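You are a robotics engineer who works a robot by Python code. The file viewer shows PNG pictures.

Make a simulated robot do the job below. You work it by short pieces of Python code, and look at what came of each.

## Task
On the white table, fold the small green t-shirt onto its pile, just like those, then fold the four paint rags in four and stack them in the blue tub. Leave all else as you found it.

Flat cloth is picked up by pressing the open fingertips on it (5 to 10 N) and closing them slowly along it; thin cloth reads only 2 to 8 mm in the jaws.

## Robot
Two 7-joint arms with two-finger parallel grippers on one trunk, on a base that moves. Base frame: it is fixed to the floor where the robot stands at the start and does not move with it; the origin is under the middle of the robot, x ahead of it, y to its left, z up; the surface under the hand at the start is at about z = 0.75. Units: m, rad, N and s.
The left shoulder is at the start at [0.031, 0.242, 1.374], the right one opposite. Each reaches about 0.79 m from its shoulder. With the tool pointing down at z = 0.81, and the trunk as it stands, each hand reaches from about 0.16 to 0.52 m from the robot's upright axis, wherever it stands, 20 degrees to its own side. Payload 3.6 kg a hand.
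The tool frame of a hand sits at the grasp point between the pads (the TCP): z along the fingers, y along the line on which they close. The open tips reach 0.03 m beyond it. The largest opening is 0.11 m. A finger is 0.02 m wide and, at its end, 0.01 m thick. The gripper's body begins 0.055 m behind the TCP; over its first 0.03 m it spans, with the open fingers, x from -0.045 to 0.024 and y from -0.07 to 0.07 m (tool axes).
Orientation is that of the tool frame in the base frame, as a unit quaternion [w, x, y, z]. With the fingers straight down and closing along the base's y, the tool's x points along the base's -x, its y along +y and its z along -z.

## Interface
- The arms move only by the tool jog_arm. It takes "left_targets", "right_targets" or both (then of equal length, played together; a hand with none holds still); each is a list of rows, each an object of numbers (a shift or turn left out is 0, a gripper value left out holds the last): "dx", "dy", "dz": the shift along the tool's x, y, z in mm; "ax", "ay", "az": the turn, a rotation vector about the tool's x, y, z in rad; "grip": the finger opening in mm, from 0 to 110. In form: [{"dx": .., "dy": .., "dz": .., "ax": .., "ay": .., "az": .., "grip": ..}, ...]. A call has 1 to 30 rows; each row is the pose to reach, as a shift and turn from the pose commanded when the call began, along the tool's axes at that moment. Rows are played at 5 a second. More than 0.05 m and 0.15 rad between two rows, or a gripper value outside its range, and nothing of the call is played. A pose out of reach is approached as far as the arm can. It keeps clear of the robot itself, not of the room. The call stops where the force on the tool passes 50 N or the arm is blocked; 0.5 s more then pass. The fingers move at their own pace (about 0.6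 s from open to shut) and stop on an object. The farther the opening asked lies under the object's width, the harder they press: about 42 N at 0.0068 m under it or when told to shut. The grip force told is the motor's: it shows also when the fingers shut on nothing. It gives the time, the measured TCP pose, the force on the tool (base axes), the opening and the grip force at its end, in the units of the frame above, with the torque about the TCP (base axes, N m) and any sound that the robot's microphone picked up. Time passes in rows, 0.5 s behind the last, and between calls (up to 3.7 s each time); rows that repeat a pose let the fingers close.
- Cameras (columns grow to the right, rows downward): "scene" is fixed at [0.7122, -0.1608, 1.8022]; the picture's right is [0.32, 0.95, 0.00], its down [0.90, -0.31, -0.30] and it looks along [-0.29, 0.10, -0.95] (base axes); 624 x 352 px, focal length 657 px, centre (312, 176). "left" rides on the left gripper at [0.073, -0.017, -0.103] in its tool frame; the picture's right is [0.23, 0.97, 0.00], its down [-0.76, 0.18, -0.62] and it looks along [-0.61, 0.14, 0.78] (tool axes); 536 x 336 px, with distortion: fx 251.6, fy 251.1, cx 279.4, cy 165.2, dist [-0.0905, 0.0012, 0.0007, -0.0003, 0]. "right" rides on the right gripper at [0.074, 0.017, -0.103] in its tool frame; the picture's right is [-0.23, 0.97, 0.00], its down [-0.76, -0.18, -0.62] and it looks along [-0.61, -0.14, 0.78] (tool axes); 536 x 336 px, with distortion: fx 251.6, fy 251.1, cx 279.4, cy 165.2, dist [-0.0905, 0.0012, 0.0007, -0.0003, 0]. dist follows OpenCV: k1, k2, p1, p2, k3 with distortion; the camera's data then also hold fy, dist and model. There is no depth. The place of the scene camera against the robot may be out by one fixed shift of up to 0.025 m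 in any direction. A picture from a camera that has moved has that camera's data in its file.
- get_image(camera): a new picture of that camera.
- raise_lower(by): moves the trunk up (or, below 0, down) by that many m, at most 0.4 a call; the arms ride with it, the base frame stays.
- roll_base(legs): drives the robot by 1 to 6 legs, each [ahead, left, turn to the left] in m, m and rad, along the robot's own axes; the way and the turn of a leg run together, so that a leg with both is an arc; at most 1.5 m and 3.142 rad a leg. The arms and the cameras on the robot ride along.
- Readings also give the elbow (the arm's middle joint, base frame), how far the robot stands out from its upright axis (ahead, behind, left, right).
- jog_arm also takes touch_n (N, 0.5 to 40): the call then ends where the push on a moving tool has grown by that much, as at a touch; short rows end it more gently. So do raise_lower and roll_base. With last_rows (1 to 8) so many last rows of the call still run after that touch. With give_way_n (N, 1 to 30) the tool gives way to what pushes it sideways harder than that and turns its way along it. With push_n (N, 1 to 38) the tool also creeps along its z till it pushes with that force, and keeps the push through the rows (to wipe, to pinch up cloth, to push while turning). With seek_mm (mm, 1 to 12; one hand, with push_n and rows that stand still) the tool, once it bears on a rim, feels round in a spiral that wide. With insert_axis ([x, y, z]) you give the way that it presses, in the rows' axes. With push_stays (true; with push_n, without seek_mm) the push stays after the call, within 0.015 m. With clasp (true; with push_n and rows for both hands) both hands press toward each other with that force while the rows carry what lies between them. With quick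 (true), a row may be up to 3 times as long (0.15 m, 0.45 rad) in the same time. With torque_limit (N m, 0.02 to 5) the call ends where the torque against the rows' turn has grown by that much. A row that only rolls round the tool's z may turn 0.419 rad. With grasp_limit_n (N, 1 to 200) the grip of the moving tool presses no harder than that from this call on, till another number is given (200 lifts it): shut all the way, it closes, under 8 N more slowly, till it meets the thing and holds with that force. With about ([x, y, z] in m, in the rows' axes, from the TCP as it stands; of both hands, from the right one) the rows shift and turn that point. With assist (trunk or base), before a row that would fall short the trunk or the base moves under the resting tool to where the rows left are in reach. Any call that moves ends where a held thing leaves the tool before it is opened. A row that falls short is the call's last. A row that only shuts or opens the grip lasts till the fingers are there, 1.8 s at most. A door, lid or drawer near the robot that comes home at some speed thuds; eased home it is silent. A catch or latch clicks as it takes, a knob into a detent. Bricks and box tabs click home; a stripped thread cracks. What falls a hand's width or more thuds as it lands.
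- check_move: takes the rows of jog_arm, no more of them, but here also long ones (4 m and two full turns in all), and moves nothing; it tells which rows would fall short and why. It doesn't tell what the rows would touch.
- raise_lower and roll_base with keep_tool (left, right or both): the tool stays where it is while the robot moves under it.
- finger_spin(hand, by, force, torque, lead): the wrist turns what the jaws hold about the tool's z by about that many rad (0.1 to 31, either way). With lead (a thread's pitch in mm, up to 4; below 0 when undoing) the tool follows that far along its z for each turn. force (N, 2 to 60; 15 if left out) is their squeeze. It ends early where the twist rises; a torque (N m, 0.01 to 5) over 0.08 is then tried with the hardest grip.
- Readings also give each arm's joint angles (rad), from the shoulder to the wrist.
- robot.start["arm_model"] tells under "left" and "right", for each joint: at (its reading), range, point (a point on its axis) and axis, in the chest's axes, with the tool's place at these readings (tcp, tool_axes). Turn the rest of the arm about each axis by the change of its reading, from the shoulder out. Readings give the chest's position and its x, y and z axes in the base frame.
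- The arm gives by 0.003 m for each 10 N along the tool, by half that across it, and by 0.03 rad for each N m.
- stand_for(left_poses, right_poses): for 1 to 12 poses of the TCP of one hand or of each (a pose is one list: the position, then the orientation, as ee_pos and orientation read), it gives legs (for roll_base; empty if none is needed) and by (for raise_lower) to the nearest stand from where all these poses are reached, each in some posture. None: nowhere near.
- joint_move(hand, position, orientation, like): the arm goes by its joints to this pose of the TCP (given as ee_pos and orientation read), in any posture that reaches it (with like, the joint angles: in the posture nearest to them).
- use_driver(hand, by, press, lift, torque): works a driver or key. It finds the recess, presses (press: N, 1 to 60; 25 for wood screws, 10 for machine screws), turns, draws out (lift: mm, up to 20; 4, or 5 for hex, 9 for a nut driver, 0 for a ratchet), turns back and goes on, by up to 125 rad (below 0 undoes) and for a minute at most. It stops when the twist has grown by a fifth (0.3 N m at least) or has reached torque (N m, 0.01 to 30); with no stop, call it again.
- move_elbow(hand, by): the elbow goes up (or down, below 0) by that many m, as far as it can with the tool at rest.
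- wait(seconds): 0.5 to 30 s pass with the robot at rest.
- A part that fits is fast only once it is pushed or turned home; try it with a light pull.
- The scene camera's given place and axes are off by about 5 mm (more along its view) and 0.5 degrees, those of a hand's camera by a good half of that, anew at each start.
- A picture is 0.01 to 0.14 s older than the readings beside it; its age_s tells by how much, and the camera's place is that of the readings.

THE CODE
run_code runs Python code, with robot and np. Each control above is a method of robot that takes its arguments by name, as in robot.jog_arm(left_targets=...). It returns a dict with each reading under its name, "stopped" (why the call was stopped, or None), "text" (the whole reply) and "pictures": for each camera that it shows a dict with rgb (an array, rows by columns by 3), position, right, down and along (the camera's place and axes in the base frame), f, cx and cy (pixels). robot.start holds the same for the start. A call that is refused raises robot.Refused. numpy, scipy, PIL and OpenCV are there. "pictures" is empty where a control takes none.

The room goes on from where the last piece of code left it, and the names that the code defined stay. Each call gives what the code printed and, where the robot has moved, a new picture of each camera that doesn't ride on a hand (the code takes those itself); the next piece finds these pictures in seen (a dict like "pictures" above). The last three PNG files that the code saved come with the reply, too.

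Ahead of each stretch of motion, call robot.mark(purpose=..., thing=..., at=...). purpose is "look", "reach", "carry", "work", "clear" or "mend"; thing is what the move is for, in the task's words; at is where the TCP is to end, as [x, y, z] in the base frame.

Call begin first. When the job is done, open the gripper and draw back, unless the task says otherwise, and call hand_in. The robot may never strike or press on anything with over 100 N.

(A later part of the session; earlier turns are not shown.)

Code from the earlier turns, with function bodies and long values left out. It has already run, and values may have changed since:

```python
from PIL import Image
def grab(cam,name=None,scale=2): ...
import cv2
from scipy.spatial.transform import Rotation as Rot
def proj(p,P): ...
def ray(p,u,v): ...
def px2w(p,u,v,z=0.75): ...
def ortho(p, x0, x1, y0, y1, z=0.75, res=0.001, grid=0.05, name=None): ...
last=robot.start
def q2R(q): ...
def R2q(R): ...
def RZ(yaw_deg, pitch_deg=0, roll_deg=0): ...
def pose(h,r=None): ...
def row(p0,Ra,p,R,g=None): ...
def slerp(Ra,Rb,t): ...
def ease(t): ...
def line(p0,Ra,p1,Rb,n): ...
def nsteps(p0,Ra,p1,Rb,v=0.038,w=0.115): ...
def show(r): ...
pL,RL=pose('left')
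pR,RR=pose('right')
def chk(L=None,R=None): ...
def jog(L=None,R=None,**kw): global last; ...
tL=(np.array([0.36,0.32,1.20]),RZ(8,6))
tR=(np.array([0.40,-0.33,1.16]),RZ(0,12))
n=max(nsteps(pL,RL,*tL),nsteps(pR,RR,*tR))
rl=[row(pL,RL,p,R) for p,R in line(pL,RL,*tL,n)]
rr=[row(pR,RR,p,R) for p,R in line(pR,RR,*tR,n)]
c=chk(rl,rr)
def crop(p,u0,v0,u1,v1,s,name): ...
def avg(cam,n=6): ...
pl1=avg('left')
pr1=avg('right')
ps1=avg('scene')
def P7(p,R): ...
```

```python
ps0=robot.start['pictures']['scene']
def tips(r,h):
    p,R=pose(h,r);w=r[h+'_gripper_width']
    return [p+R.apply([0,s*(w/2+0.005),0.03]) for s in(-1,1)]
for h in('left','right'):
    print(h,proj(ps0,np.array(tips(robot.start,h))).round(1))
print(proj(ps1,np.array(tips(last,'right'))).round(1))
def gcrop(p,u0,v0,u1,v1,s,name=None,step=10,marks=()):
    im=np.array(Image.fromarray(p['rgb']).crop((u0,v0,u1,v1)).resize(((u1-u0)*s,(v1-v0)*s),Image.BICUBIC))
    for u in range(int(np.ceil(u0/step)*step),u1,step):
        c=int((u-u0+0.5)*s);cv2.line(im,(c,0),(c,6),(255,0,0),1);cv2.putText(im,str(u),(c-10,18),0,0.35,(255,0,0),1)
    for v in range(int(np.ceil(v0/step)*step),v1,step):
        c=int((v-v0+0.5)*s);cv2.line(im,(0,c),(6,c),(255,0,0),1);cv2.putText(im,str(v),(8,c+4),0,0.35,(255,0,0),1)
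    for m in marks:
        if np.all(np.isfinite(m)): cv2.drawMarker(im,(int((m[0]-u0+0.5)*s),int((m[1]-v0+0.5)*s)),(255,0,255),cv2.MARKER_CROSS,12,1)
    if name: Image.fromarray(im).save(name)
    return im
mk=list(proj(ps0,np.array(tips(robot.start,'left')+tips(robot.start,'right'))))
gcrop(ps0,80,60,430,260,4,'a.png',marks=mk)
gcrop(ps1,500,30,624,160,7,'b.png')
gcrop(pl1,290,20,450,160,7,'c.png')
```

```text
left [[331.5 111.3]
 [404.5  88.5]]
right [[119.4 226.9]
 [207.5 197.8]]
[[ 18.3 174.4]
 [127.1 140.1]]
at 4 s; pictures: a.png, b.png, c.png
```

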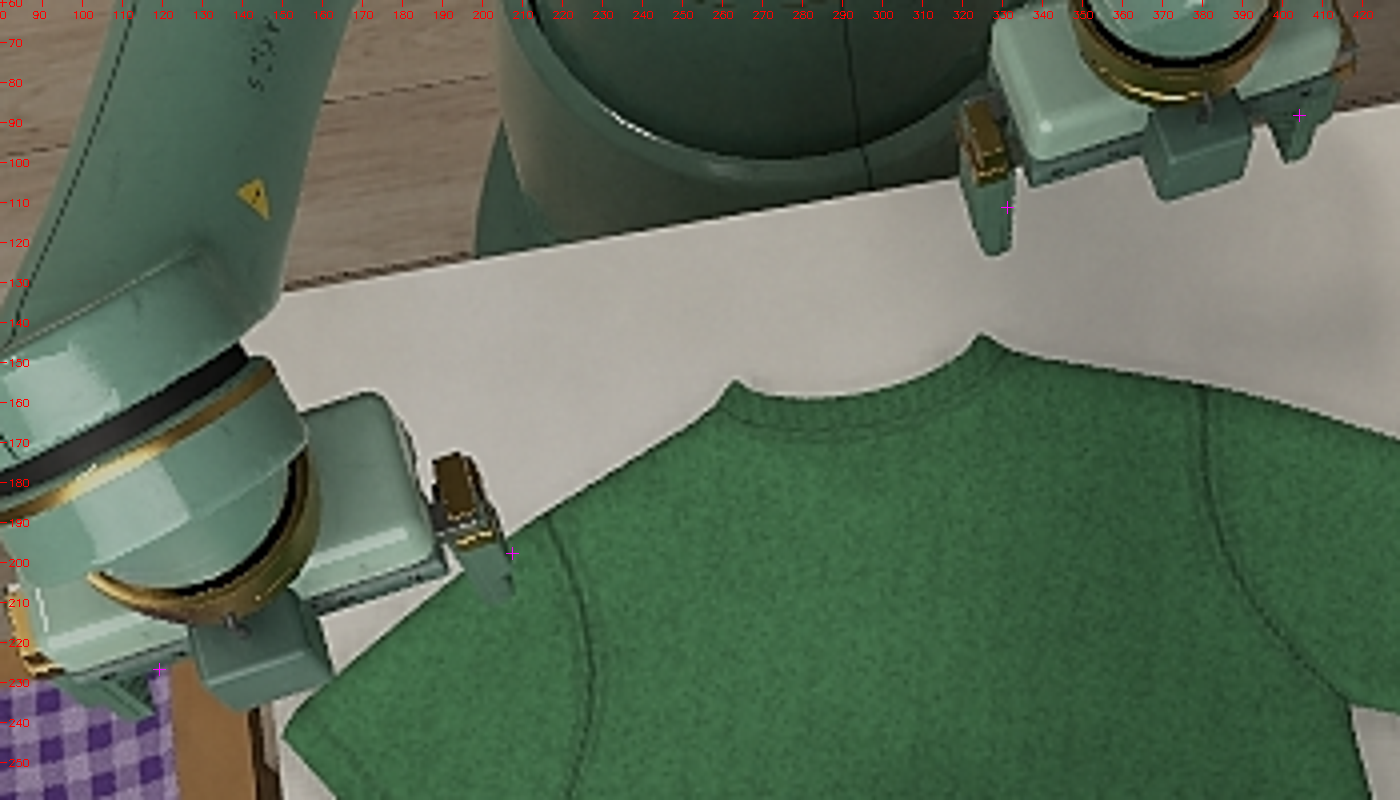

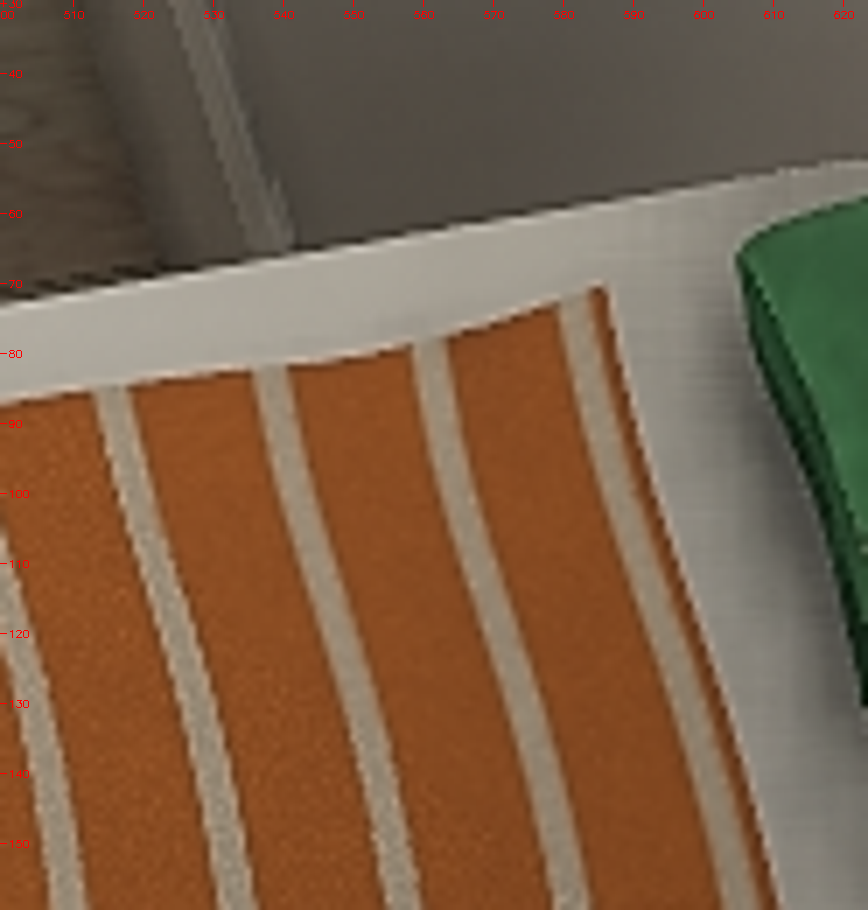

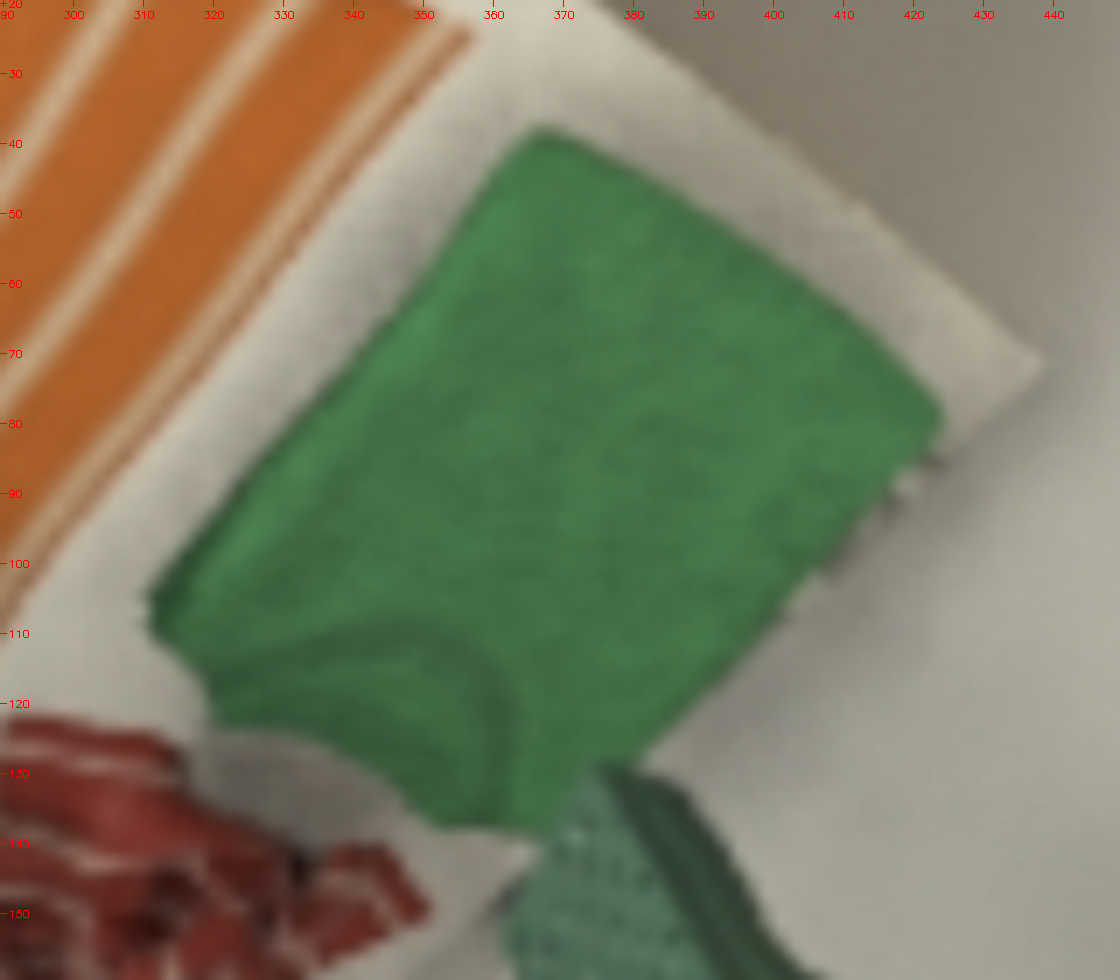

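```python
from scipy.optimize import least_squares
D=np.array([-0.0905,0.0012,0.0007,-0.0003,0.])
def mk_cam(pos,r,d,a): return dict(position=np.array(pos),right=np.array(r),down=np.array(d),along=np.array(a),f=251.6,fy=251.1,cx=279.4,cy=165.2,dist=D)
pl0=mk_cam([0.2692,0.0405,1.0049],[-0.2264,0.9741,-0.0001],[0.7629,0.1775,0.6217],[0.6056,0.1407,-0.7832])
pr0=mk_cam([0.37,-0.2588,1.0958],[0.2212,0.9753,0.0019],[0.7613,-0.1738,0.6247],[0.6095,-0.1368,-0.7809])
h=lambda u,v:(u/2-0.25,v/2-0.25)
obs=[('s',ps1,dict(cR=(263.5,154.5),cL=(325,143),sRo=(150.3,243.5),sRi=(193.5,291),aR=(214.5,276.5),sLo=(459.5,182.5),sLi=(440.5,240),aL=(417.5,236),o1=(448,92.5),o2=(586,70.3),o3=(487,249.5))),
('l',pl0,dict(cR=h(214,16),cL=h(438,89),sLo=h(696,366),o1=h(888,163))),
('r',pr0,dict(sRo=h(460,63),sRi=h(564,189),aR=h(613,163),aL=h(1056,137))),
('l',pl1,dict(o2=(356.8,24.5),o3=h(386,152),o4=h(570,242),sLo=h(402,52),sLi=h(329,102),aL=h(299,77),hR=h(34,160))),
('r',pr1,dict(hR=h(639,242),hL=h(885,219),sRi=h(605,51),aR=h(641,33),aL=h(972,16),sLi=h(1001,31),o3=h(1036,58)))]
names=sorted({k for o in obs for k in o[2]})
def adj(p,c):
    q=dict(p);M=np.stack([p['right'],p['down'],p['along']],1)
    M2=M@Rot.from_rotvec(c[3:]).as_matrix()
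    q['position']=p['position']+M@c[:3];q['right'],q['down'],q['along']=M2.T;return q
tipw=np.array([tips(robot.start,'left')[0],tips(robot.start,'left')[1],tips(robot.start,'right')[1]])+[0.005,0,0]
tipo=np.array([(328,122),(402.5,98.5),(204.5,208.5)])
def res(x):
    C=dict(s=x[0:6],l=x[6:12],r=x[12:18]);z=x[18];P={n:np.r_[x[19+2*i:21+2*i],z] for i,n in enumerate(names)}
    e=[]
    for c,p,o in obs:
        q=adj(p,C[c])
        for n,uv in o.items(): e+=list((proj(q,P[n])-uv)/0.8)
    e+=list(((proj(adj(ps1,C['s']),tipw)-tipo)/2.5).ravel())
    e+=list(C['s'][:3]/0.014)+list(C['s'][3:]/0.007)
    for c in'lr': e+=list(C[c][:3]/0.003)+list(C[c][3:]/0.005)
    e.append((z-0.75)/0.01)
    return np.array(e)
x0=np.r_[np.zeros(18),0.75]
for n in names:
    for c,p,o in obs:
        if n in o: x0=np.r_[x0,px2w(p,*o[n])[:2]];break
s=least_squares(res,x0);x=s.x
CAL=dict(scene=x[0:6],left=x[6:12],right=x[12:18]);print({k:v.round(4) for k,v in CAL.items()},x[18],np.sqrt(np.mean(s.fun**2)))
FP={n:x[19+2*i:21+2*i] for i,n in enumerate(names)}
sc=adj(ps1,CAL['scene']);ZT=x[18]
e1=px2w(sc,138,135,ZT);e2=px2w(sc,600,56.2,ZT);e3=px2w(sc,160.5,350,ZT);e4=px2w(adj(pl1,CAL['left']),439,71.5,ZT)
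print(e1,e2,e3,e4,np.degrees(np.arctan2(e2[0]-e1[0],e2[1]-e1[1])),np.degrees(np.arctan2(e3[1]-e1[1],e3[0]-e1[0])))
print({k:v.round(3) for k,v in FP.items()})
```

```text
{'scene': array([ 0.0026, -0.0074,  0.0129,  0.0016,  0.0031, -0.0026]), 'left': array([-0.0023,  0.0034,  0.0031, -0.0059,  0.0014, -0.0004]), 'right': array([ 0.0012, -0.0077,  0.0032, -0.0174,  0.0072,  0.0144])} 0.75387324213942 1.032857261298286
[ 0.22592621 -0.29959011  0.75387324] [0.34211536 0.50903998 0.75387324] [ 0.57944576 -0.35348163  0.75387324] [0.37019495 0.700729   0.75387324] 8.176659866586512 -8.667599873283503
{'aL': array([0.541, 0.083]), 'aR': array([ 0.499, -0.245]), 'cL': array([ 0.341, -0.004]), 'cR': array([ 0.327, -0.109]), 'hL': array([0.794, 0.048]), 'hR': array([ 0.752, -0.276]), 'o1': array([0.32 , 0.228]), 'o2': array([0.36 , 0.473]), 'o3': array([0.596, 0.182]), 'o4': array([0.632, 0.428]), 'sLi': array([0.557, 0.117]), 'sLo': array([0.479, 0.183]), 'sRi': array([ 0.509, -0.282]), 'sRo': array([ 0.415, -0.325])}
at 4 s; pictures: none, as the robot has not moved
```

```python
TH=np.radians(-8.3);RT=Rot.from_euler('z',TH)
def W(u,v,z=None): return RT.apply([u,v,ZT if z is None else z])
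def T(p): return RT.inv().apply(p)
def cal(p,cam): return adj(p,CAL[cam])
def tcam(p):
    q=dict(p)
    for k in('position','right','down','along'): q[k]=T(p[k])
    return q
def tri(*a):
    A=np.zeros((3,3));b=np.zeros(3)
    for p,u,v in a:
        d=ray(p,u,v);M=np.eye(3)-np.outer(d,d);A+=M;b+=M@p['position']
    X=np.linalg.solve(A,b)
    return X,[float(np.linalg.norm(np.cross(X-p['position'],ray(p,u,v)))) for p,u,v in a]
L1=tcam(cal(pl1,'left'));S1=tcam(cal(ps1,'scene'));R1=tcam(cal(pr1,'right'));L0=tcam(cal(pl0,'left'))
print(tri((S1,605,65),(L1,366.5,38)))
for z in(0.77,0.785,0.80):
    print(z,[px2w(L1,u,v,z)[:2].round(3).tolist() for u,v in[(366.5,37),(425,79),(313,108),(321,123),(352,137.5),(372,137),(400,107)]])
    print('  L0',[px2w(L0,*h(u,v),z)[:2].round(3).tolist() for u,v in[(960,503),(1070,415),(975,522),(1020,525),(1065,530)]])
print({k:T(np.r_[v,0])[:2].round(3).tolist() for k,v in FP.items()})
ortho(L1,0.2,1.0,-0.3,0.85,z=ZT,res=0.001,grid=0.05,name='a.png')
ortho(S1,0.1,0.9,-0.45,0.7,z=ZT,res=0.001,grid=0.05,name='b.png')
ortho(L1,0.25,0.65,0.45,0.85,z=0.785,res=0.0005,grid=0.05,name='c.png')
```

```text
(array([0.29552371, 0.54125346, 0.7829117 ]), [0.001727621612526348, 0.0017276216125261857])
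0.77 [[0.296, 0.547], [0.294, 0.722], [0.488, 0.549], [0.514, 0.591], [0.51, 0.69], [0.481, 0.734], [0.376, 0.728]]
  L0 [[0.496, 0.568], [0.371, 0.562], [0.516, 0.619], [0.507, 0.686], [0.499, 0.771]]
0.785 [[0.294, 0.541], [0.292, 0.71], [0.481, 0.543], [0.506, 0.584], [0.502, 0.679], [0.474, 0.723], [0.372, 0.717]]
  L0 [[0.481, 0.537], [0.365, 0.531], [0.5, 0.584], [0.491, 0.647], [0.484, 0.727]]
0.8 [[0.293, 0.535], [0.291, 0.699], [0.474, 0.536], [0.498, 0.576], [0.494, 0.669], [0.467, 0.711], [0.368, 0.705]]
  L0 [[0.466, 0.506], [0.358, 0.5], [0.484, 0.55], [0.476, 0.608], [0.469, 0.682]]
{'aL': [0.523, 0.16], 'aR': [0.529, -0.17], 'cL': [0.338, 0.045], 'cR': [0.339, -0.061], 'hL': [0.779, 0.162], 'hR': [0.784, -0.165], 'o1': [0.284, 0.272], 'o2': [0.288, 0.52], 'o3': [0.563, 0.266], 'o4': [0.564, 0.515], 'sLi': [0.534, 0.197], 'sLo': [0.447, 0.25], 'sRi': [0.544, -0.205], 'sRo': [0.458, -0.262]}
at 4 s; pictures: a.png, b.png, c.png
```

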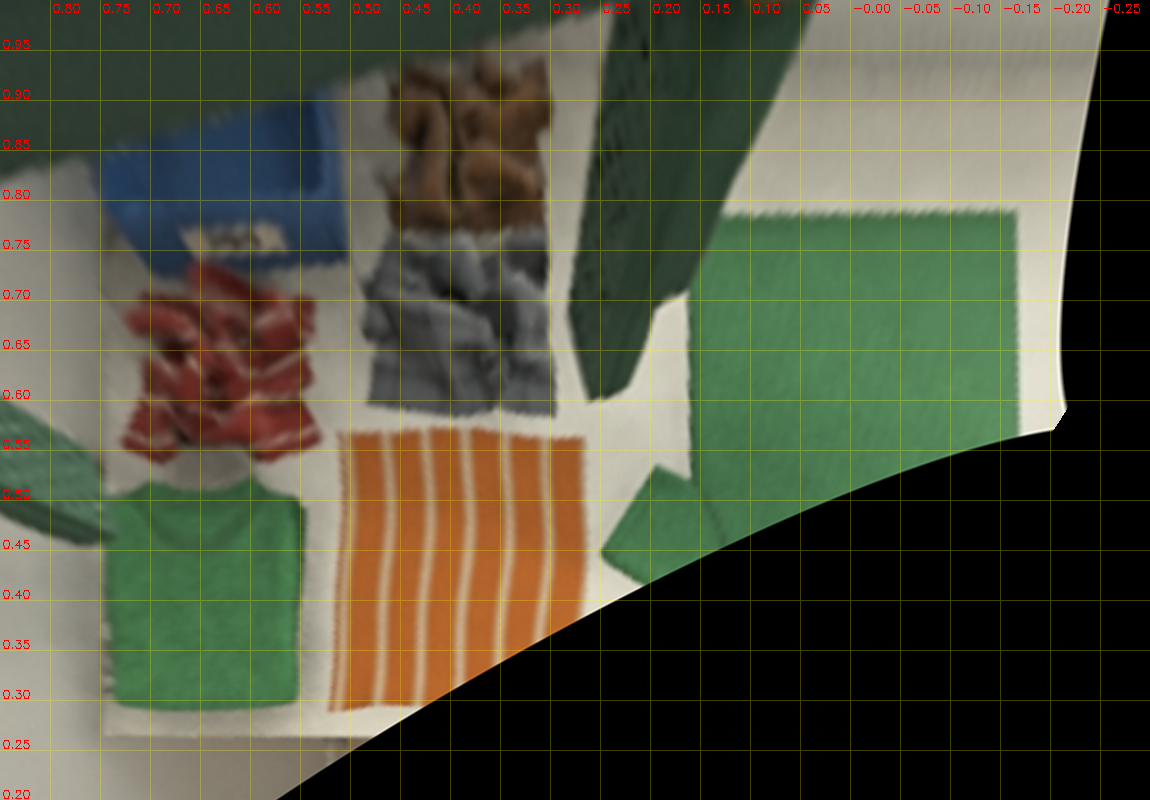

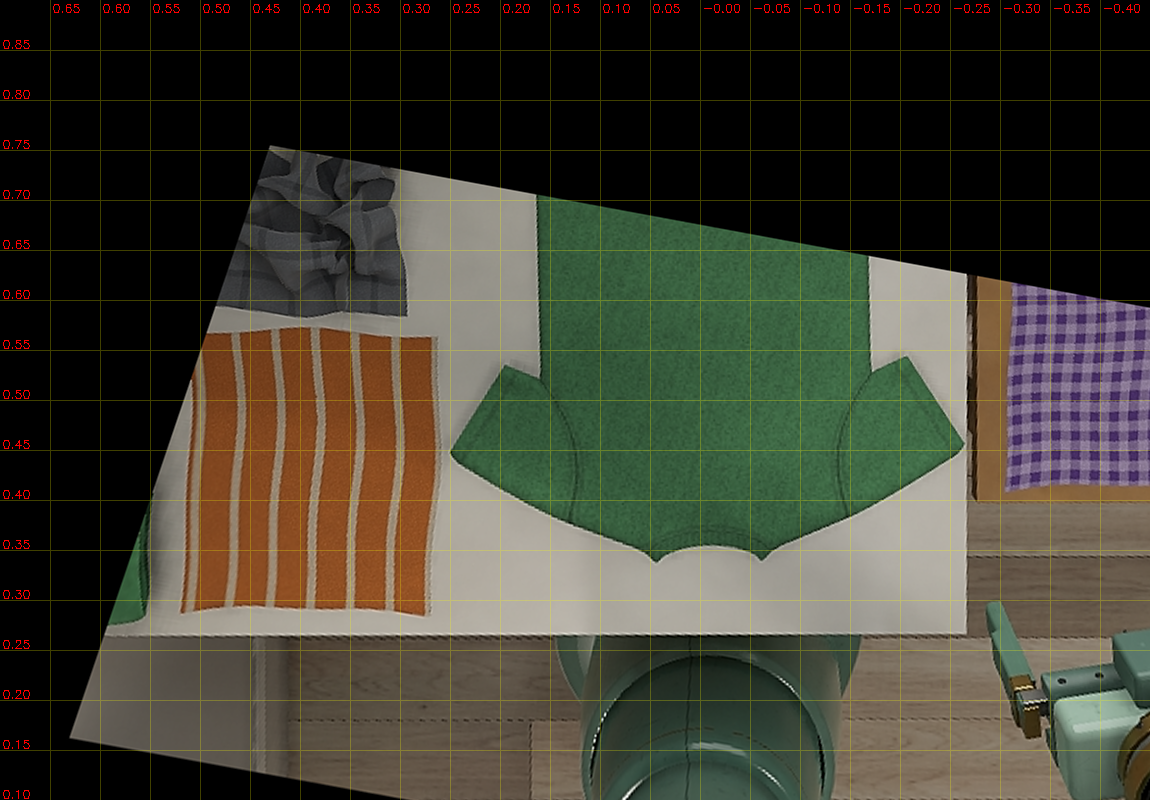

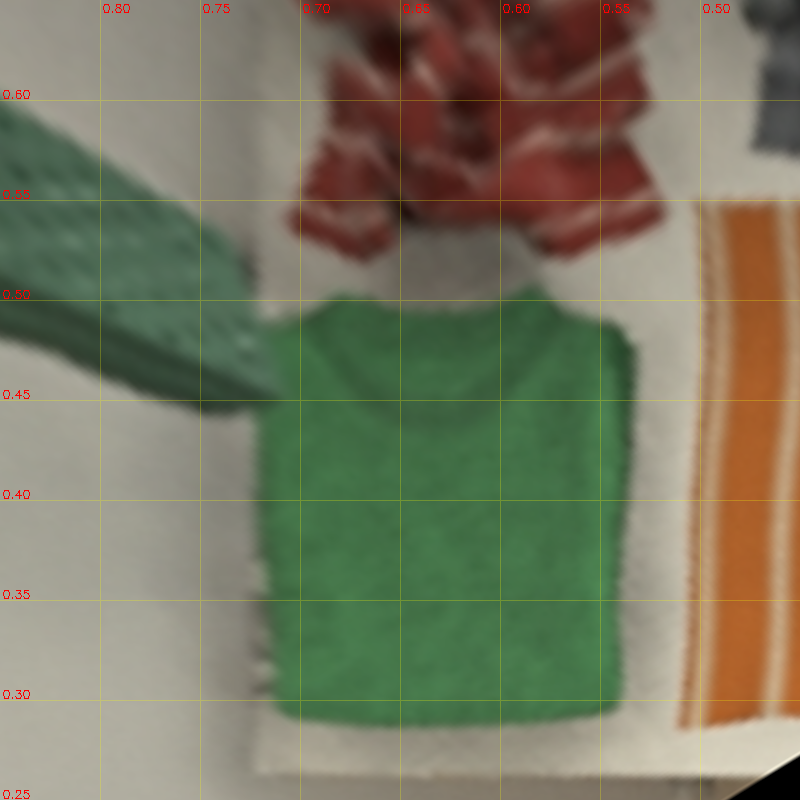

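```python
robot.mark(purpose='reach',thing='the small green t-shirt',at=[0.36,0.32,0.94])
last=robot.raise_lower(by=-0.26);print(last['text'])
```

```text
t: 7.7
left_ee_pos: [0.3593, 0.3199, 0.941]
left_orientation: [0.054, -0.07, 0.996, 0.005]
left_ft_force: [0.5, 0.0, 0.0]
left_ft_torque: [0.01, 0.07, 0.0]
left_gripper_width: 0.1101
left_grip_force: 0.0
left_joint angles: [1.272, 1.422, -0.934, 2.477, 2.206, -2.044, 1.847]
left_elbow: [0.1669, 0.547, 1.091]
right_ee_pos: [0.4074, -0.3299, 0.882]
right_orientation: [0.078, -0.002, 0.997, -0.001]
right_ft_force: [0.0, 0.1, -0.1]
right_ft_torque: [-0.01, 0.0, 0.0]
right_gripper_width: 0.1101
right_grip_force: 0.1
right_joint angles: [0.475, 0.845, -0.087, 2.316, 2.854, 2.868, 2.508]
right_elbow: [0.179, -0.4731, 0.9149]
trunk travel left (down, up): [-0.228, 0.535]
robot x, y, heading: [0.0044, 0.0018, -0.005]
stands out: [0.44, 0.27, 0.61, 0.55]
chest position: [0.0798, -0.0001, 1.1143]
chest axes: [[0.9754, 0.0, -0.2206], [0.0, 1.0, 0.0], [0.2206, 0.0, 0.9754]]
at 8 s; pictures: scene
```

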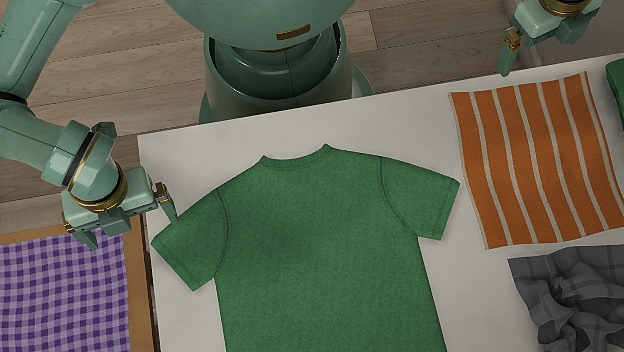

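```python
ps2=avg('scene',3);sc=cal(ps2,'scene')
im=gcrop(ps2,150,0,420,140,5)
def circ(r,z,col):
    a=np.linspace(0,2*np.pi,200);uv=proj(sc,np.stack([0.0044+r*np.cos(a),0.0018+r*np.sin(a),z+0*a],1))
    for u,v in uv[::3]: cv2.circle(im,(int((u-150+.5)*5),int((v+.5)*5)),1,col,-1)
circ(0.16,0.55,(255,0,0));circ(0.125,0.62,(255,255,0));circ(0.1,0.75,(0,255,255));circ(0.27,0.05,(255,0,255))
Image.fromarray(im).save('a.png')
AM=robot.start['arm_model']
def chest(r=None):
    r=r or last
    return np.array(r['chest position']),np.array(r['chest axes']).T
def fk(h,q,full=False):
    m=AM[h];R=np.eye(3);t=np.zeros(3);pts=[];axs=[]
    for i in range(7):
        a=np.array(m['axis'][i]);a/=np.linalg.norm(a);p=np.array(m['point'][i])
        pts.append(R@p+t);axs.append(R@a)
        Ri=cv2.Rodrigues(a*(q[i]-m['at'][i]))[0]
        t=t+R@(p-Ri@p);R=R@Ri
    P=R@np.array(m['tcp'])+t;M=R@np.array(m['tool_axes']).T
    return (P,M,np.array(pts),np.array(axs)) if full else (P,M)
cp,cR=chest()
for hh in('left','right'):
    P,M=fk(hh,last[hh+'_joint angles']);print(cp+cR@P,last[hh+'_ee_pos'],np.round(R2q(Rot.from_matrix(cR@M)),3))
```

```text
[0.35869546 0.31954933 0.94118794] [0.3593, 0.3199, 0.941] [ 0.053 -0.069  0.996  0.004]
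[ 0.40704897 -0.33038498  0.88242   ] [0.4074, -0.3299, 0.882] [ 0.078 -0.002  0.997 -0.001]
at 8 s; pictures: a.png
```

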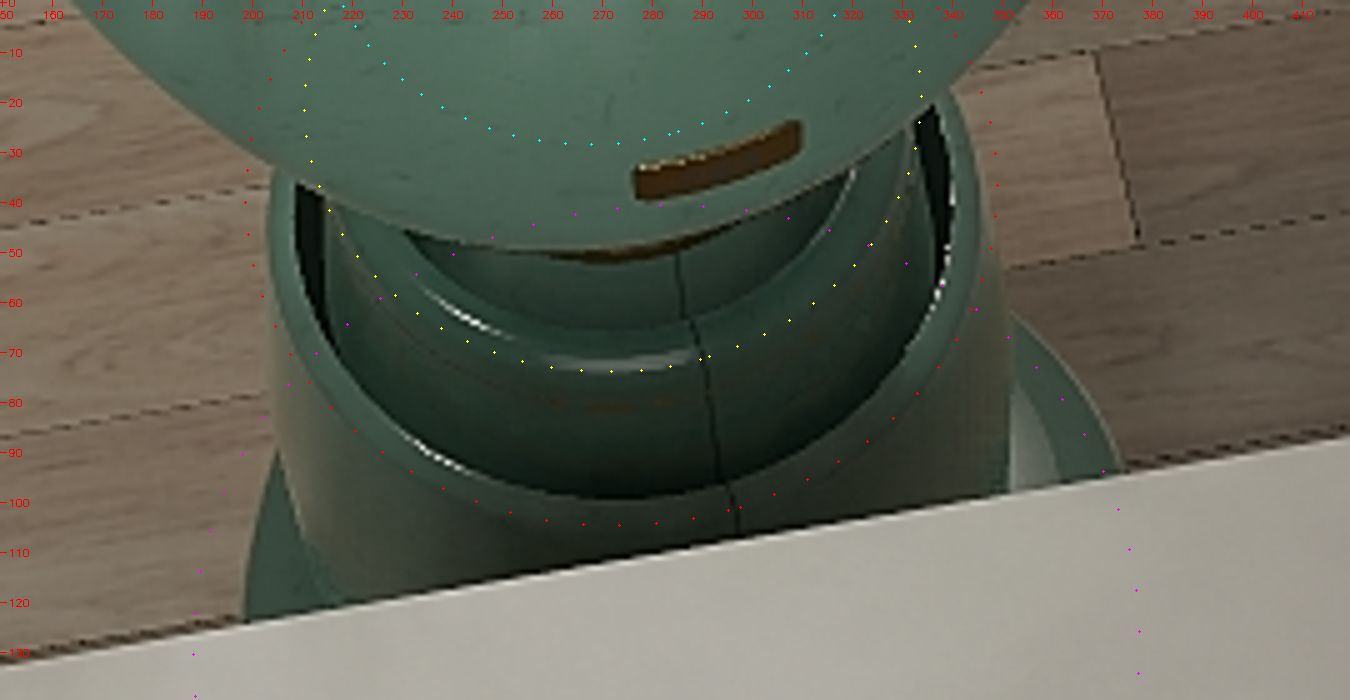

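```python
LIM=np.array(AM['left']['range'])
def RTt(yaw,pitch=0,roll=0): return RZ(yaw,pitch,roll)   # in table axes
def toW(p,R): return RT.apply(p),RT*R
def toT(p,R): return RT.inv().apply(p),RT.inv()*R
def tcp_of(tip,R): return np.asarray(tip,float)-R.apply([0,0,0.03])
def tipT(h,r=None):
    p,R=toT(*pose(h,r));return p+R.apply([0,0,0.03]),R
def chest_at(u,v,yaw,dx=0.0754,z=1.1143,lean=0.2224):
    Ry=Rot.from_euler('z',yaw,degrees=True)
    return np.array([u,v,0])+Ry.apply([dx,0,z]),(Ry*Rot.from_euler('y',lean)).as_matrix()
def chestT():
    cp,cR=chest();return T(cp),RT.inv().as_matrix()@cR
def ik(h,ch,p,R,q0,iters=60,qref=None,k=0.05):
    cp,cR=ch;pt=cR.T@(p-cp);Mt=cR.T@R.as_matrix();q=np.array(q0,float)
    for it in range(iters):
        P,M,pts,axs=fk(h,q,True)
        e=np.r_[pt-P,0.25*cv2.Rodrigues(Mt@M.T)[0].ravel()]
        J=np.vstack([np.cross(axs,P-pts).T,0.25*axs.T])
        Jp=J.T@np.linalg.inv(J@J.T+1e-4*np.eye(6))
        g=np.clip(LIM[:,0]+0.4-q,0,None)-np.clip(q-LIM[:,1]+0.4,0,None)
        if qref is not None: g=g+k*(np.array(qref)-q)
        dq=Jp@e+(np.eye(7)-Jp@J)@g*0.5
        s=np.abs(dq).max()
        if s>0.25: dq*=0.25/s
        q=np.clip(q+dq,LIM[:,0],LIM[:,1])
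        if s<2e-3 and np.linalg.norm(e)<5e-4: break
    return q,float(np.linalg.norm(e))
def body(h,ch,q):
    # spheres (centre, radius) in table axes
    cp,cR=ch;P,M,pts,axs=fk(h,q,True);S=[]
    for a,b,r,n in((pts[1],pts[3],0.06,5),(pts[3],pts[5],0.05,6)):
        for t in np.linspace(0,1,n): S.append((a+(b-a)*t,r))
    for l,r in(((0,0,-0.14),0.045),((0,0.04,-0.08),0.035),((0,-0.04,-0.08),0.035),((-0.025,0,-0.075),0.025),((0.073,0,-0.108),0.026),((0,0,-0.02),0.02),((0,0,0.02),0.01)):
        S.append((P+M@np.array(l),r))
    return np.array([cp+cR@c for c,r in S]),np.array([r for c,r in S])
def gap(a,b): return float((np.linalg.norm(a[0][:,None]-b[0][None],axis=2)-a[1][:,None]-b[1][None]).min())
def sim(ch,Lp,Rp,qL,qR,verbose=True):
    out=[]
    for i in range(max(len(Lp or []),len(Rp or []))):
        eL=eR=0
        if Lp: qL,eL=ik('left',ch,*Lp[min(i,len(Lp)-1)],qL)
        if Rp: qR,eR=ik('right',ch,*Rp[min(i,len(Rp)-1)],qR)
        a=body('left',ch,qL);b=body('right',ch,qR)
        if verbose: print(i,'L',qL.round(2) if Lp else '','%.3f'%eL,'R',qR.round(2) if Rp else '','%.3f'%eR,'gap %.3f'%gap(a,b),'vmax %.3f'%(a[0][:,1]+a[1]).max(),'zmin %.3f %.3f'%((a[0][:-2,2]-a[1][:-2]).min(),(b[0][:-2,2]-b[1][:-2]).min()))
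    return qL,qR
def TP(u,v,dz,yaw,pitch=0,roll=0):
    R=RZ(yaw,pitch,roll);return tcp_of([u,v,ZT+dz],R),R
ch=chest_at(0.055,0,0)
qL=np.array(last['left_joint angles']);qn=np.array([0.9,0.7,-0.7,1.6,1.6,-2.0,1.2])
Lp=[TP(0.764,0.143,0.05,0,25),TP(0.764,0.143,0,0,25),TP(0.764,0.087,0.04,0,25,10),TP(0.764,0.046,0.005,0,25,25)]
Rp=[TP(0.456,0.228,0.05,62,28),TP(0.456,0.228,0,62,28),TP(0.47,0.08,0.135,80,35),TP(0.47,-0.055,0.005,95,42)]
print('left fold');a,b=sim(ch,Lp,Rp,qL,qn)
mir=lambda u,v,dz,yaw,pitch=0,roll=0:TP(u,-0.01-v,dz,-yaw,pitch,-roll)
Rp2=[mir(0.768,0.143,0.05,0,25),mir(0.768,0.143,0,0,25),mir(0.768,0.087,0.04,0,25,10),mir(0.768,0.046,0.005,0,25,25)]
Lp2=[mir(0.456,0.228,0.05,62,28),mir(0.456,0.228,0,62,28),mir(0.47,0.08,0.135,80,35),mir(0.47,-0.055,0.005,95,42)]
print('right fold');a,b=sim(ch,Lp2,Rp2,a,b)
```

```text
left fold
0 L [ 1.28  0.25 -0.94  1.1   1.14 -1.65  1.14] 0.000 R [ 1.31 -0.2  -1.51  1.54  1.27 -1.55  1.09] 0.000 gap 0.025 vmax 0.356 zmin 0.869 0.865
1 L [ 1.23  0.22 -0.97  1.01  1.05 -1.49  1.07] 0.000 R [ 1.23 -0.19 -1.57  1.46  1.15 -1.43  1.01] 0.000 gap 0.031 vmax 0.347 zmin 0.819 0.815
2 L [ 1.35  0.01 -1.04  0.86  1.   -1.71  1.28] 0.000 R [ 1.43  0.37 -1.34  2.06  1.58 -1.43  0.64] 0.000 gap 0.048 vmax 0.302 zmin 0.851 0.934
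3 L [ 1.43 -0.3  -1.27  0.36  0.89 -1.6   1.37] 0.034 R [ 1.04  0.79 -1.27  1.95  1.76 -1.08 -0.44] 0.000 gap 0.118 vmax 0.302 zmin 0.808 0.787
right fold
0 L [ 1.32 -0.23 -1.52  1.5   1.27 -1.53  1.08] 0.000 R [ 1.43  0.33 -1.26  1.09  1.32 -1.48  1.18] 0.000 gap 0.051 vmax 0.302 zmin 0.865 0.869
1 L [ 1.24 -0.23 -1.58  1.42  1.15 -1.41  1.01] 0.000 R [ 1.37  0.3  -1.28  0.99  1.24 -1.35  1.11] 0.000 gap 0.052 vmax 0.302 zmin 0.815 0.819
2 L [ 1.44  0.34 -1.36  2.03  1.57 -1.42  0.65] 0.000 R [ 1.47  0.07 -1.33  0.85  1.23 -1.59  1.33] 0.000 gap 0.056 vmax 0.378 zmin 0.934 0.851
3 L [ 1.06  0.77 -1.29  1.95  1.74 -1.07 -0.42] 0.000 R [ 1.46 -0.29 -1.42  0.35  1.04 -1.57  1.37] 0.024 gap 0.114 vmax 0.499 zmin 0.787 0.808
at 8 s; pictures: none, as the robot has not moved
```

```python
def base_leg(u,v,yaw):
    x,y,hd=last['robot x, y, heading'];t=W(u,v,0)
    dth=np.radians(yaw)+TH-hd
    d=np.array([t[0]-x,t[1]-y]);a=hd+dth/2
    s=1.0 if abs(dth)<1e-6 else (dth/2)/np.sin(dth/2)
    return [float(s*(np.cos(a)*d[0]+np.sin(a)*d[1])),float(s*(-np.sin(a)*d[0]+np.cos(a)*d[1])),float(dth)]
leg=base_leg(0.06,-0.005,0);print(leg)
robot.mark(purpose='reach',thing='the small green t-shirt',at=list(W(0.41,0.32,0.94)))
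last=robot.roll_base(legs=[leg]);print(last['text'])
print(T(np.r_[last['robot x, y, heading'][:2],0]),np.degrees(last['robot x, y, heading'][2]-TH))
ch=chestT();print(ch[0])
for hh in('left','right'): print(hh,tipT(hh)[0].round(3))
```

```text
[0.05529613300044838, -0.011313786856598566, -0.13986232791552936]
t: 9.1
left_ee_pos: [0.4542, 0.252, 0.9406]
left_orientation: [0.053, 0.001, 0.999, 0.001]
left_ft_force: [0.0, 0.2, 0.1]
left_ft_torque: [-0.02, 0.0, 0.0]
left_gripper_width: 0.1101
left_grip_force: 0.2
left_joint angles: [1.271, 1.421, -0.935, 2.475, 2.204, -2.044, 1.847]
left_elbow: [0.2969, 0.5031, 1.09]
right_ee_pos: [0.411, -0.3981, 0.8819]
right_orientation: [0.078, 0.068, 0.995, -0.006]
right_ft_force: [0.1, 0.0, 0.0]
right_ft_torque: [0.02, 0.02, 0.0]
right_gripper_width: 0.1101
right_grip_force: 0.2
right_joint angles: [0.473, 0.843, -0.087, 2.316, 2.854, 2.868, 2.508]
right_elbow: [0.1661, -0.5079, 0.9151]
trunk travel left (down, up): [-0.228, 0.536]
robot x, y, heading: [0.0595, -0.0131, -0.139]
stands out: [0.44, 0.32, 0.62, 0.55]
chest position: [0.1325, -0.0258, 1.1144]
chest axes: [[0.966, -0.1362, -0.2198], [0.1395, 0.9902, -0.0005], [0.2177, -0.0302, 0.9756]]
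[ 0.06076785 -0.00437359  0.        ] 0.33588664768155696
[ 0.13483656 -0.00640257  1.1144    ]
left [0.416 0.315 0.911]
right [ 0.469 -0.335  0.852]
at 9 s; pictures: scene
```

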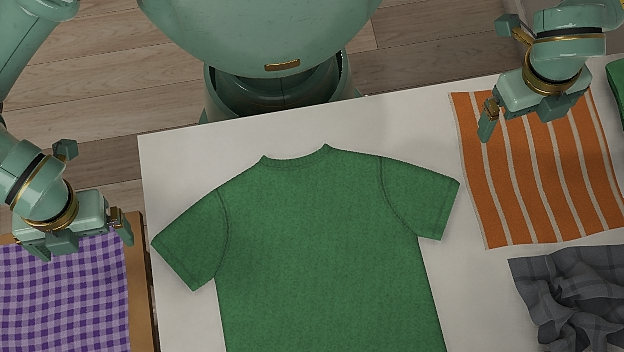

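```python
qR0=np.array(last['right_joint angles']);qL0=np.array(last['left_joint angles'])
def jsim(h,q0,q1,other):
    for t in np.linspace(0,1,11):
        q=q0+(q1-q0)*t;P,M=fk(h,q);b=body(h,ch,q)
        print('%.1f'%t,(ch[0]+ch[1]@P).round(3),'zaxis',(ch[1]@M[:,2]).round(2),'zmin %.3f'%(b[0][:,2]-b[1]).min(),'umax %.3f'%(b[0][:,0]+b[1]).max(),'gap %.3f'%gap(b,other))
for tp in (TP(0.75,-0.16,0.11,12,27),TP(0.66,-0.2,0.13,12,22)):
    q1,e=ik('right',ch,*tp,[1.3,0.6,-1.2,1.3,1.5,-1.6,1.2]);print(q1.round(2),e)
    jsim('right',qR0,q1,body('left',ch,qL0))
```

```text
[ 1.45  0.48 -1.17  1.35  1.43 -1.59  1.07] 8.168461483253387e-06
0.0 [ 0.463 -0.335  0.882] zaxis [ 0.16  0.   -0.99] zmin 0.852 umax 0.502 gap 0.363
0.1 [ 0.552 -0.378  0.904] zaxis [ 0.48 -0.27 -0.83] zmin 0.854 umax 0.572 gap 0.363
0.2 [ 0.628 -0.398  0.959] zaxis [ 0.73 -0.45 -0.51] zmin 0.855 umax 0.653 gap 0.363
0.3 [ 0.683 -0.383  1.031] zaxis [ 0.89 -0.44 -0.1 ] zmin 0.859 umax 0.711 gap 0.363
0.4 [ 0.715 -0.327  1.098] zaxis [ 0.93 -0.24  0.27] zmin 0.867 umax 0.744 gap 0.363
0.5 [ 0.726 -0.241  1.136] zaxis [0.87 0.11 0.48] zmin 0.877 umax 0.753 gap 0.363
0.6 [ 0.722 -0.147  1.129] zaxis [0.74 0.51 0.45] zmin 0.890 umax 0.746 gap 0.363
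0.7 [ 0.713 -0.074  1.076] zaxis [0.59 0.79 0.16] zmin 0.905 umax 0.735 gap 0.363
0.8 [ 0.711 -0.049  0.996] zaxis [ 0.48  0.83 -0.27] zmin 0.923 umax 0.730 gap 0.358
0.9 [ 0.719 -0.082  0.922] zaxis [ 0.44  0.58 -0.69] zmin 0.898 umax 0.738 gap 0.363
1.0 [ 0.737 -0.163  0.891] zaxis [ 0.44  0.09 -0.89] zmin 0.863 umax 0.756 gap 0.363
[ 1.44  0.73 -1.17  1.77  1.65 -1.8   1.31] 0.00029871788014681415
0.0 [ 0.463 -0.335  0.882] zaxis [ 0.16  0.   -0.99] zmin 0.852 umax 0.502 gap 0.363
0.1 [ 0.55  -0.375  0.914] zaxis [ 0.51 -0.27 -0.81] zmin 0.859 umax 0.570 gap 0.363
0.2 [ 0.621 -0.387  0.984] zaxis [ 0.8  -0.41 -0.45] zmin 0.865 umax 0.647 gap 0.363
0.3 [ 0.665 -0.361  1.068] zaxis [ 0.94 -0.34 -0.01] zmin 0.873 umax 0.694 gap 0.363
0.4 [ 0.678 -0.297  1.14 ] zaxis [ 0.93 -0.08  0.36] zmin 0.883 umax 0.707 gap 0.363
0.5 [ 0.666 -0.21   1.174] zaxis [0.79 0.31 0.53] zmin 0.894 umax 0.692 gap 0.363
0.6 [ 0.641 -0.125  1.157] zaxis [0.58 0.69 0.44] zmin 0.908 umax 0.663 gap 0.363
0.7 [ 0.619 -0.07   1.095] zaxis [0.4  0.91 0.1 ] zmin 0.923 umax 0.642 gap 0.353
0.8 [ 0.611 -0.064  1.011] zaxis [ 0.29  0.88 -0.36] zmin 0.939 umax 0.637 gap 0.337
0.9 [ 0.623 -0.114  0.939] zaxis [ 0.29  0.58 -0.76] zmin 0.914 umax 0.650 gap 0.363
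1.0 [ 0.649 -0.202  0.912] zaxis [ 0.37  0.08 -0.93] zmin 0.883 umax 0.669 gap 0.363
at 9 s; pictures: none, as the robot has not moved
```

```python
tp=TP(0.745,-0.155,0.11,12,27)
q1,e=ik('right',ch,*tp,[1.4,0.55,-1.2,1.3,1.5,-1.6,1.2])
pw,Rw=toW(*tp)
robot.mark(purpose='reach',thing='the small green t-shirt, right hem corner',at=list(pw))
try:
    last=robot.joint_move(hand='right',position=[float(x) for x in pw],orientation=[float(x) for x in R2q(Rw)],like=[float(x) for x in q1]);print(last['text'])
    pr=avg('right',3);R2=tcam(cal(pr,'right'));gcrop(pr,0,0,536,336,2,'a.png',step=50)
    ortho(R2,0.6,1.0,-0.4,0.2,z=ZT,res=0.0006,grid=0.05,name='b.png')
except robot.Refused as ex: print('refused',ex)
```

```text
t: 15.1
left_ee_pos: [0.455, 0.2515, 0.9401]
left_orientation: [0.053, 0.001, 0.999, 0.001]
left_ft_force: [0.1, 0.0, 0.1]
left_ft_torque: [0.0, 0.02, 0.0]
left_gripper_width: 0.1101
left_grip_force: 0.0
left_joint angles: [1.271, 1.421, -0.935, 2.475, 2.203, -2.044, 1.845]
left_elbow: [0.2969, 0.5031, 1.09]
right_ee_pos: [0.7014, -0.2613, 0.8903]
right_orientation: [0.232, -0.031, 0.972, 0.007]
right_ft_force: [-0.1, 0.2, -0.1]
right_ft_torque: [-0.01, -0.02, 0.0]
right_gripper_width: 0.1101
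right_grip_force: 0.1
right_joint angles: [1.459, 0.48, -1.19, 1.382, 1.44, -1.602, 1.103]
right_elbow: [0.3759, -0.426, 1.0259]
trunk travel left (down, up): [-0.228, 0.536]
robot x, y, heading: [0.0596, -0.0132, -0.139]
stands out: [0.71, 0.32, 0.61, 0.44]
chest position: [0.1335, -0.026, 1.1142]
chest axes: [[0.9658, -0.1361, -0.2206], [0.1395, 0.9902, -0.0001], [0.2184, -0.0307, 0.9754]]
at 15 s; pictures: scene, a.png, b.png
```

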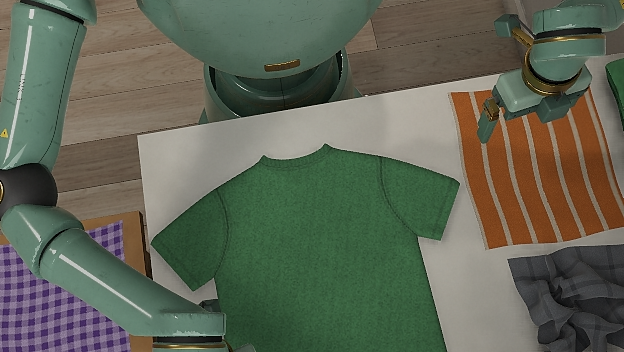

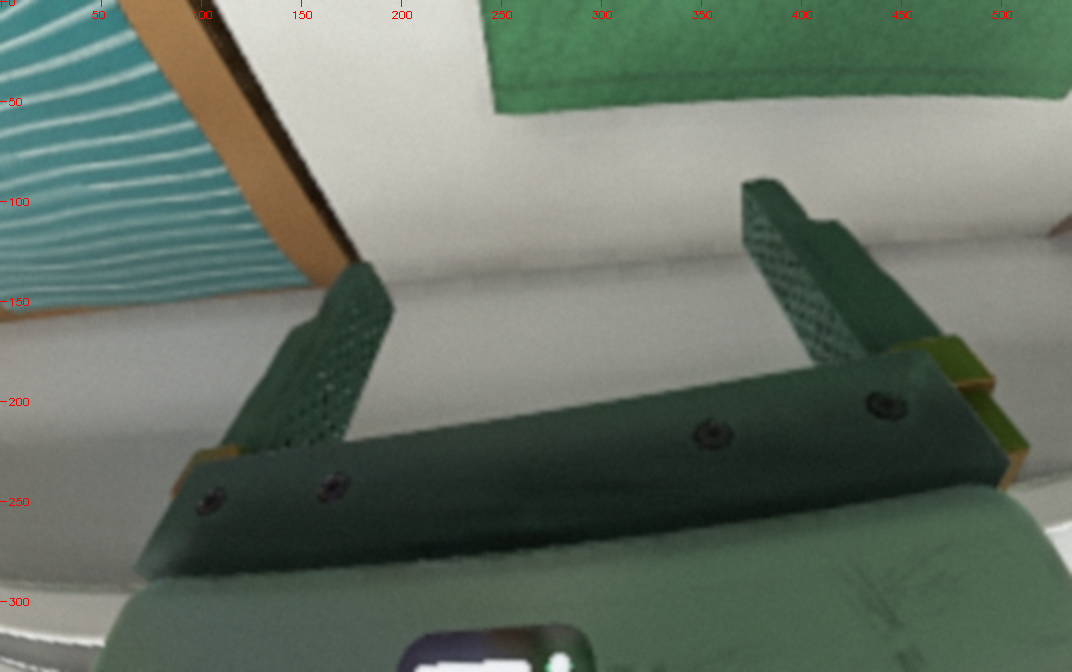

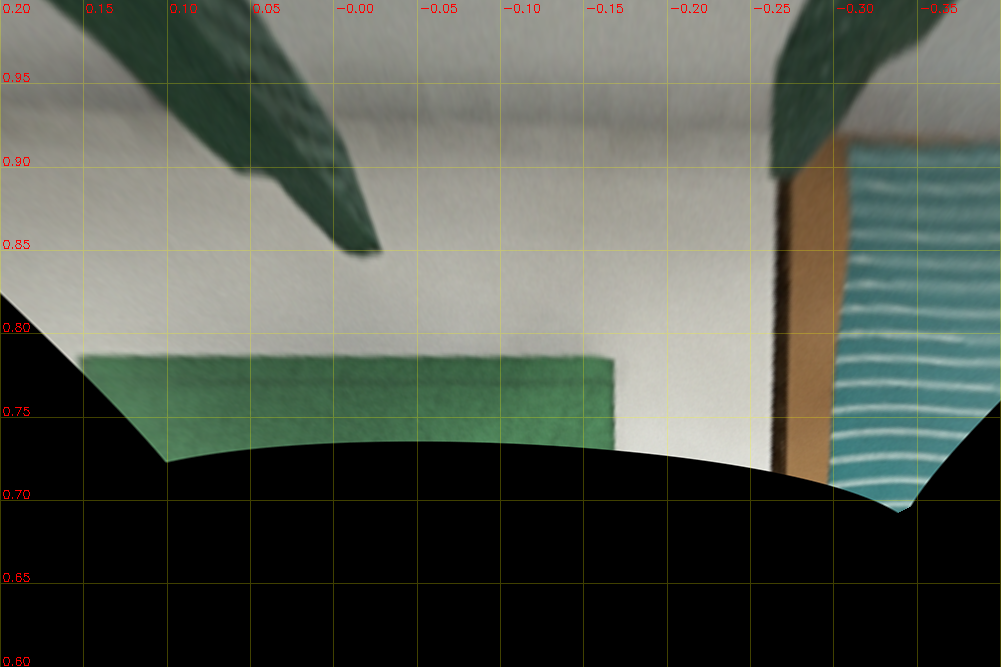

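```python
from scipy.interpolate import CubicSpline,PchipInterpolator
from scipy.spatial.transform import RotationSpline
def TT(u,v,dz,yaw,pitch=0,roll=0): return (np.array([u,v,ZT+dz]),RZ(yaw,pitch,roll))   # tip pose in table axes
def curve(start,way):
    P=np.array([start[0]]+[w[0] for w in way]);Rs=Rot.concatenate([start[1]]+[w[1] for w in way])
    d=[max(np.linalg.norm(P[i+1]-P[i]),0.3*(Rs[i].inv()*Rs[i+1]).magnitude(),1e-4) for i in range(len(way))]
    s=np.r_[0,np.cumsum(d)];Ltot=s[-1];s/=Ltot
    f=PchipInterpolator(s,P)
    rv=np.array([(Rs[0].inv()*Rs[i]).as_rotvec() for i in range(len(P))]);g=PchipInterpolator(s,rv)
    return (lambda t:(f(t),Rs[0]*Rot.from_rotvec(g(t)))),Ltot
def to_rows(h,poses,grips=None):
    p0,Ra=pose(h);o=[]
    for i,(tip,R) in enumerate(poses):
        pw,Rw=toW(tcp_of(tip,R),R)
        o.append(row(p0,Ra,pw,Rw,None if grips is None else grips[i]))
    return o
def okrows(rows):
    pp=np.zeros(3);pr_=Rot.identity()
    for r in rows:
        p=np.array([r['dx'],r['dy'],r['dz']]);R=Rot.from_rotvec([r['ax'],r['ay'],r['az']])
        if np.linalg.norm(p-pp)>49 or (pr_.inv()*R).magnitude()>0.147: return False
        pp,pr_=p,R
    return True
def plan(L=None,R=None,gL=None,gR=None,v=0.036,n=None):
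    cs={h:curve(tipT(h),w) for h,w in(('left',L),('right',R)) if w}
    n=n or max(2,int(np.ceil(max(c[1] for c in cs.values())/v)))
    while True:
        out={}
        for h,g in(('left',gL),('right',gR)):
            if h in cs:
                gr=None
                if g is not None:
                    g0=last[h+'_gripper_width']*1000
                    gr=[g]*n if n<5 else [float(np.clip(g0+(g-g0)*min(1,(i+1)/(0.6*n)),0,110)) if abs(g-g0)>0.6*n*3.5 else g for i in range(n)]
                out[h]=to_rows(h,[cs[h][0](ease((i+1)/n)) for i in range(n)],gr)
        if all(okrows(r) for r in out.values()): break
        n+=1
    return out.get('left'),out.get('right')
def state():
    for hh in('left','right'):
        t,R=tipT(hh);print(' ',hh,'tip',t.round(4),'dz %.4f'%(t[2]-ZT),'F',T(np.array(last[hh+'_ft_force'])).round(1),'w %.1f'%(last[hh+'_gripper_width']*1000),'q',np.round(last[hh+'_joint angles'],2),'elb',T(np.array(last[hh+'_elbow'])).round(2))
def run(L=None,R=None,check=True,**kw):
    global last
    if check:
        c=chk(L,R)
        if not c.startswith('every'): print('NOT RUN:',c);return None
    a=dict(kw)
    if L is not None:a['left_targets']=L
    if R is not None:a['right_targets']=R
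    last=robot.jog_arm(**a)
    print('t=%.1f'%last['t'],'stop',last['stopped'],[l for l in last['text'].split('\n') if ':' not in l or any(k in l for k in('sound','heard','short','push'))]);state();return last
def mark(purpose,thing,tp): robot.mark(purpose=purpose,thing=thing,at=[float(x) for x in RT.apply(tcp_of(*tp))])
Lw=[TT(0.45,0.0,0.11,-35,18),TT(0.455,-0.20,0.06,-57,27),TT(0.4605,-0.2374,0.018,-58,28)]
Rw=[TT(0.768,-0.1485,0.018,12,27)]
Lr,Rr=plan(Lw,Rw,32,32);print(len(Lr))
mark('reach','the small green t-shirt: right sleeve and hem corner',Lw[-1])
run(Lr,Rr)
def hands(name='h.png',s=2,box=(0,0,536,230)):
    global HL,HR
    a=avg('left',2);b=avg('right',2);HL=tcam(cal(a,'left'));HR=tcam(cal(b,'right'))
    Image.fromarray(np.vstack([gcrop(p,*box,s,step=50) for p in(a,b)])).save(name)
hands()
```

```text
17
t=18.9 stop None []
  left tip [ 0.4607 -0.2383  0.7727] dz 0.0188 F [0.1 1.  0.1] w 31.0 q [ 1.01 -0.26 -1.33  1.48  1.03 -1.7   1.  ] elb [0.37 0.13 0.91]
  right tip [ 0.7678 -0.1485  0.7717] dz 0.0178 F [0.2 0.1 0. ] w 31.0 q [ 1.34  0.37 -1.22  1.13  1.25 -1.33  0.92] elb [ 0.43 -0.33  0.99]
at 19 s; pictures: scene, h.png
```

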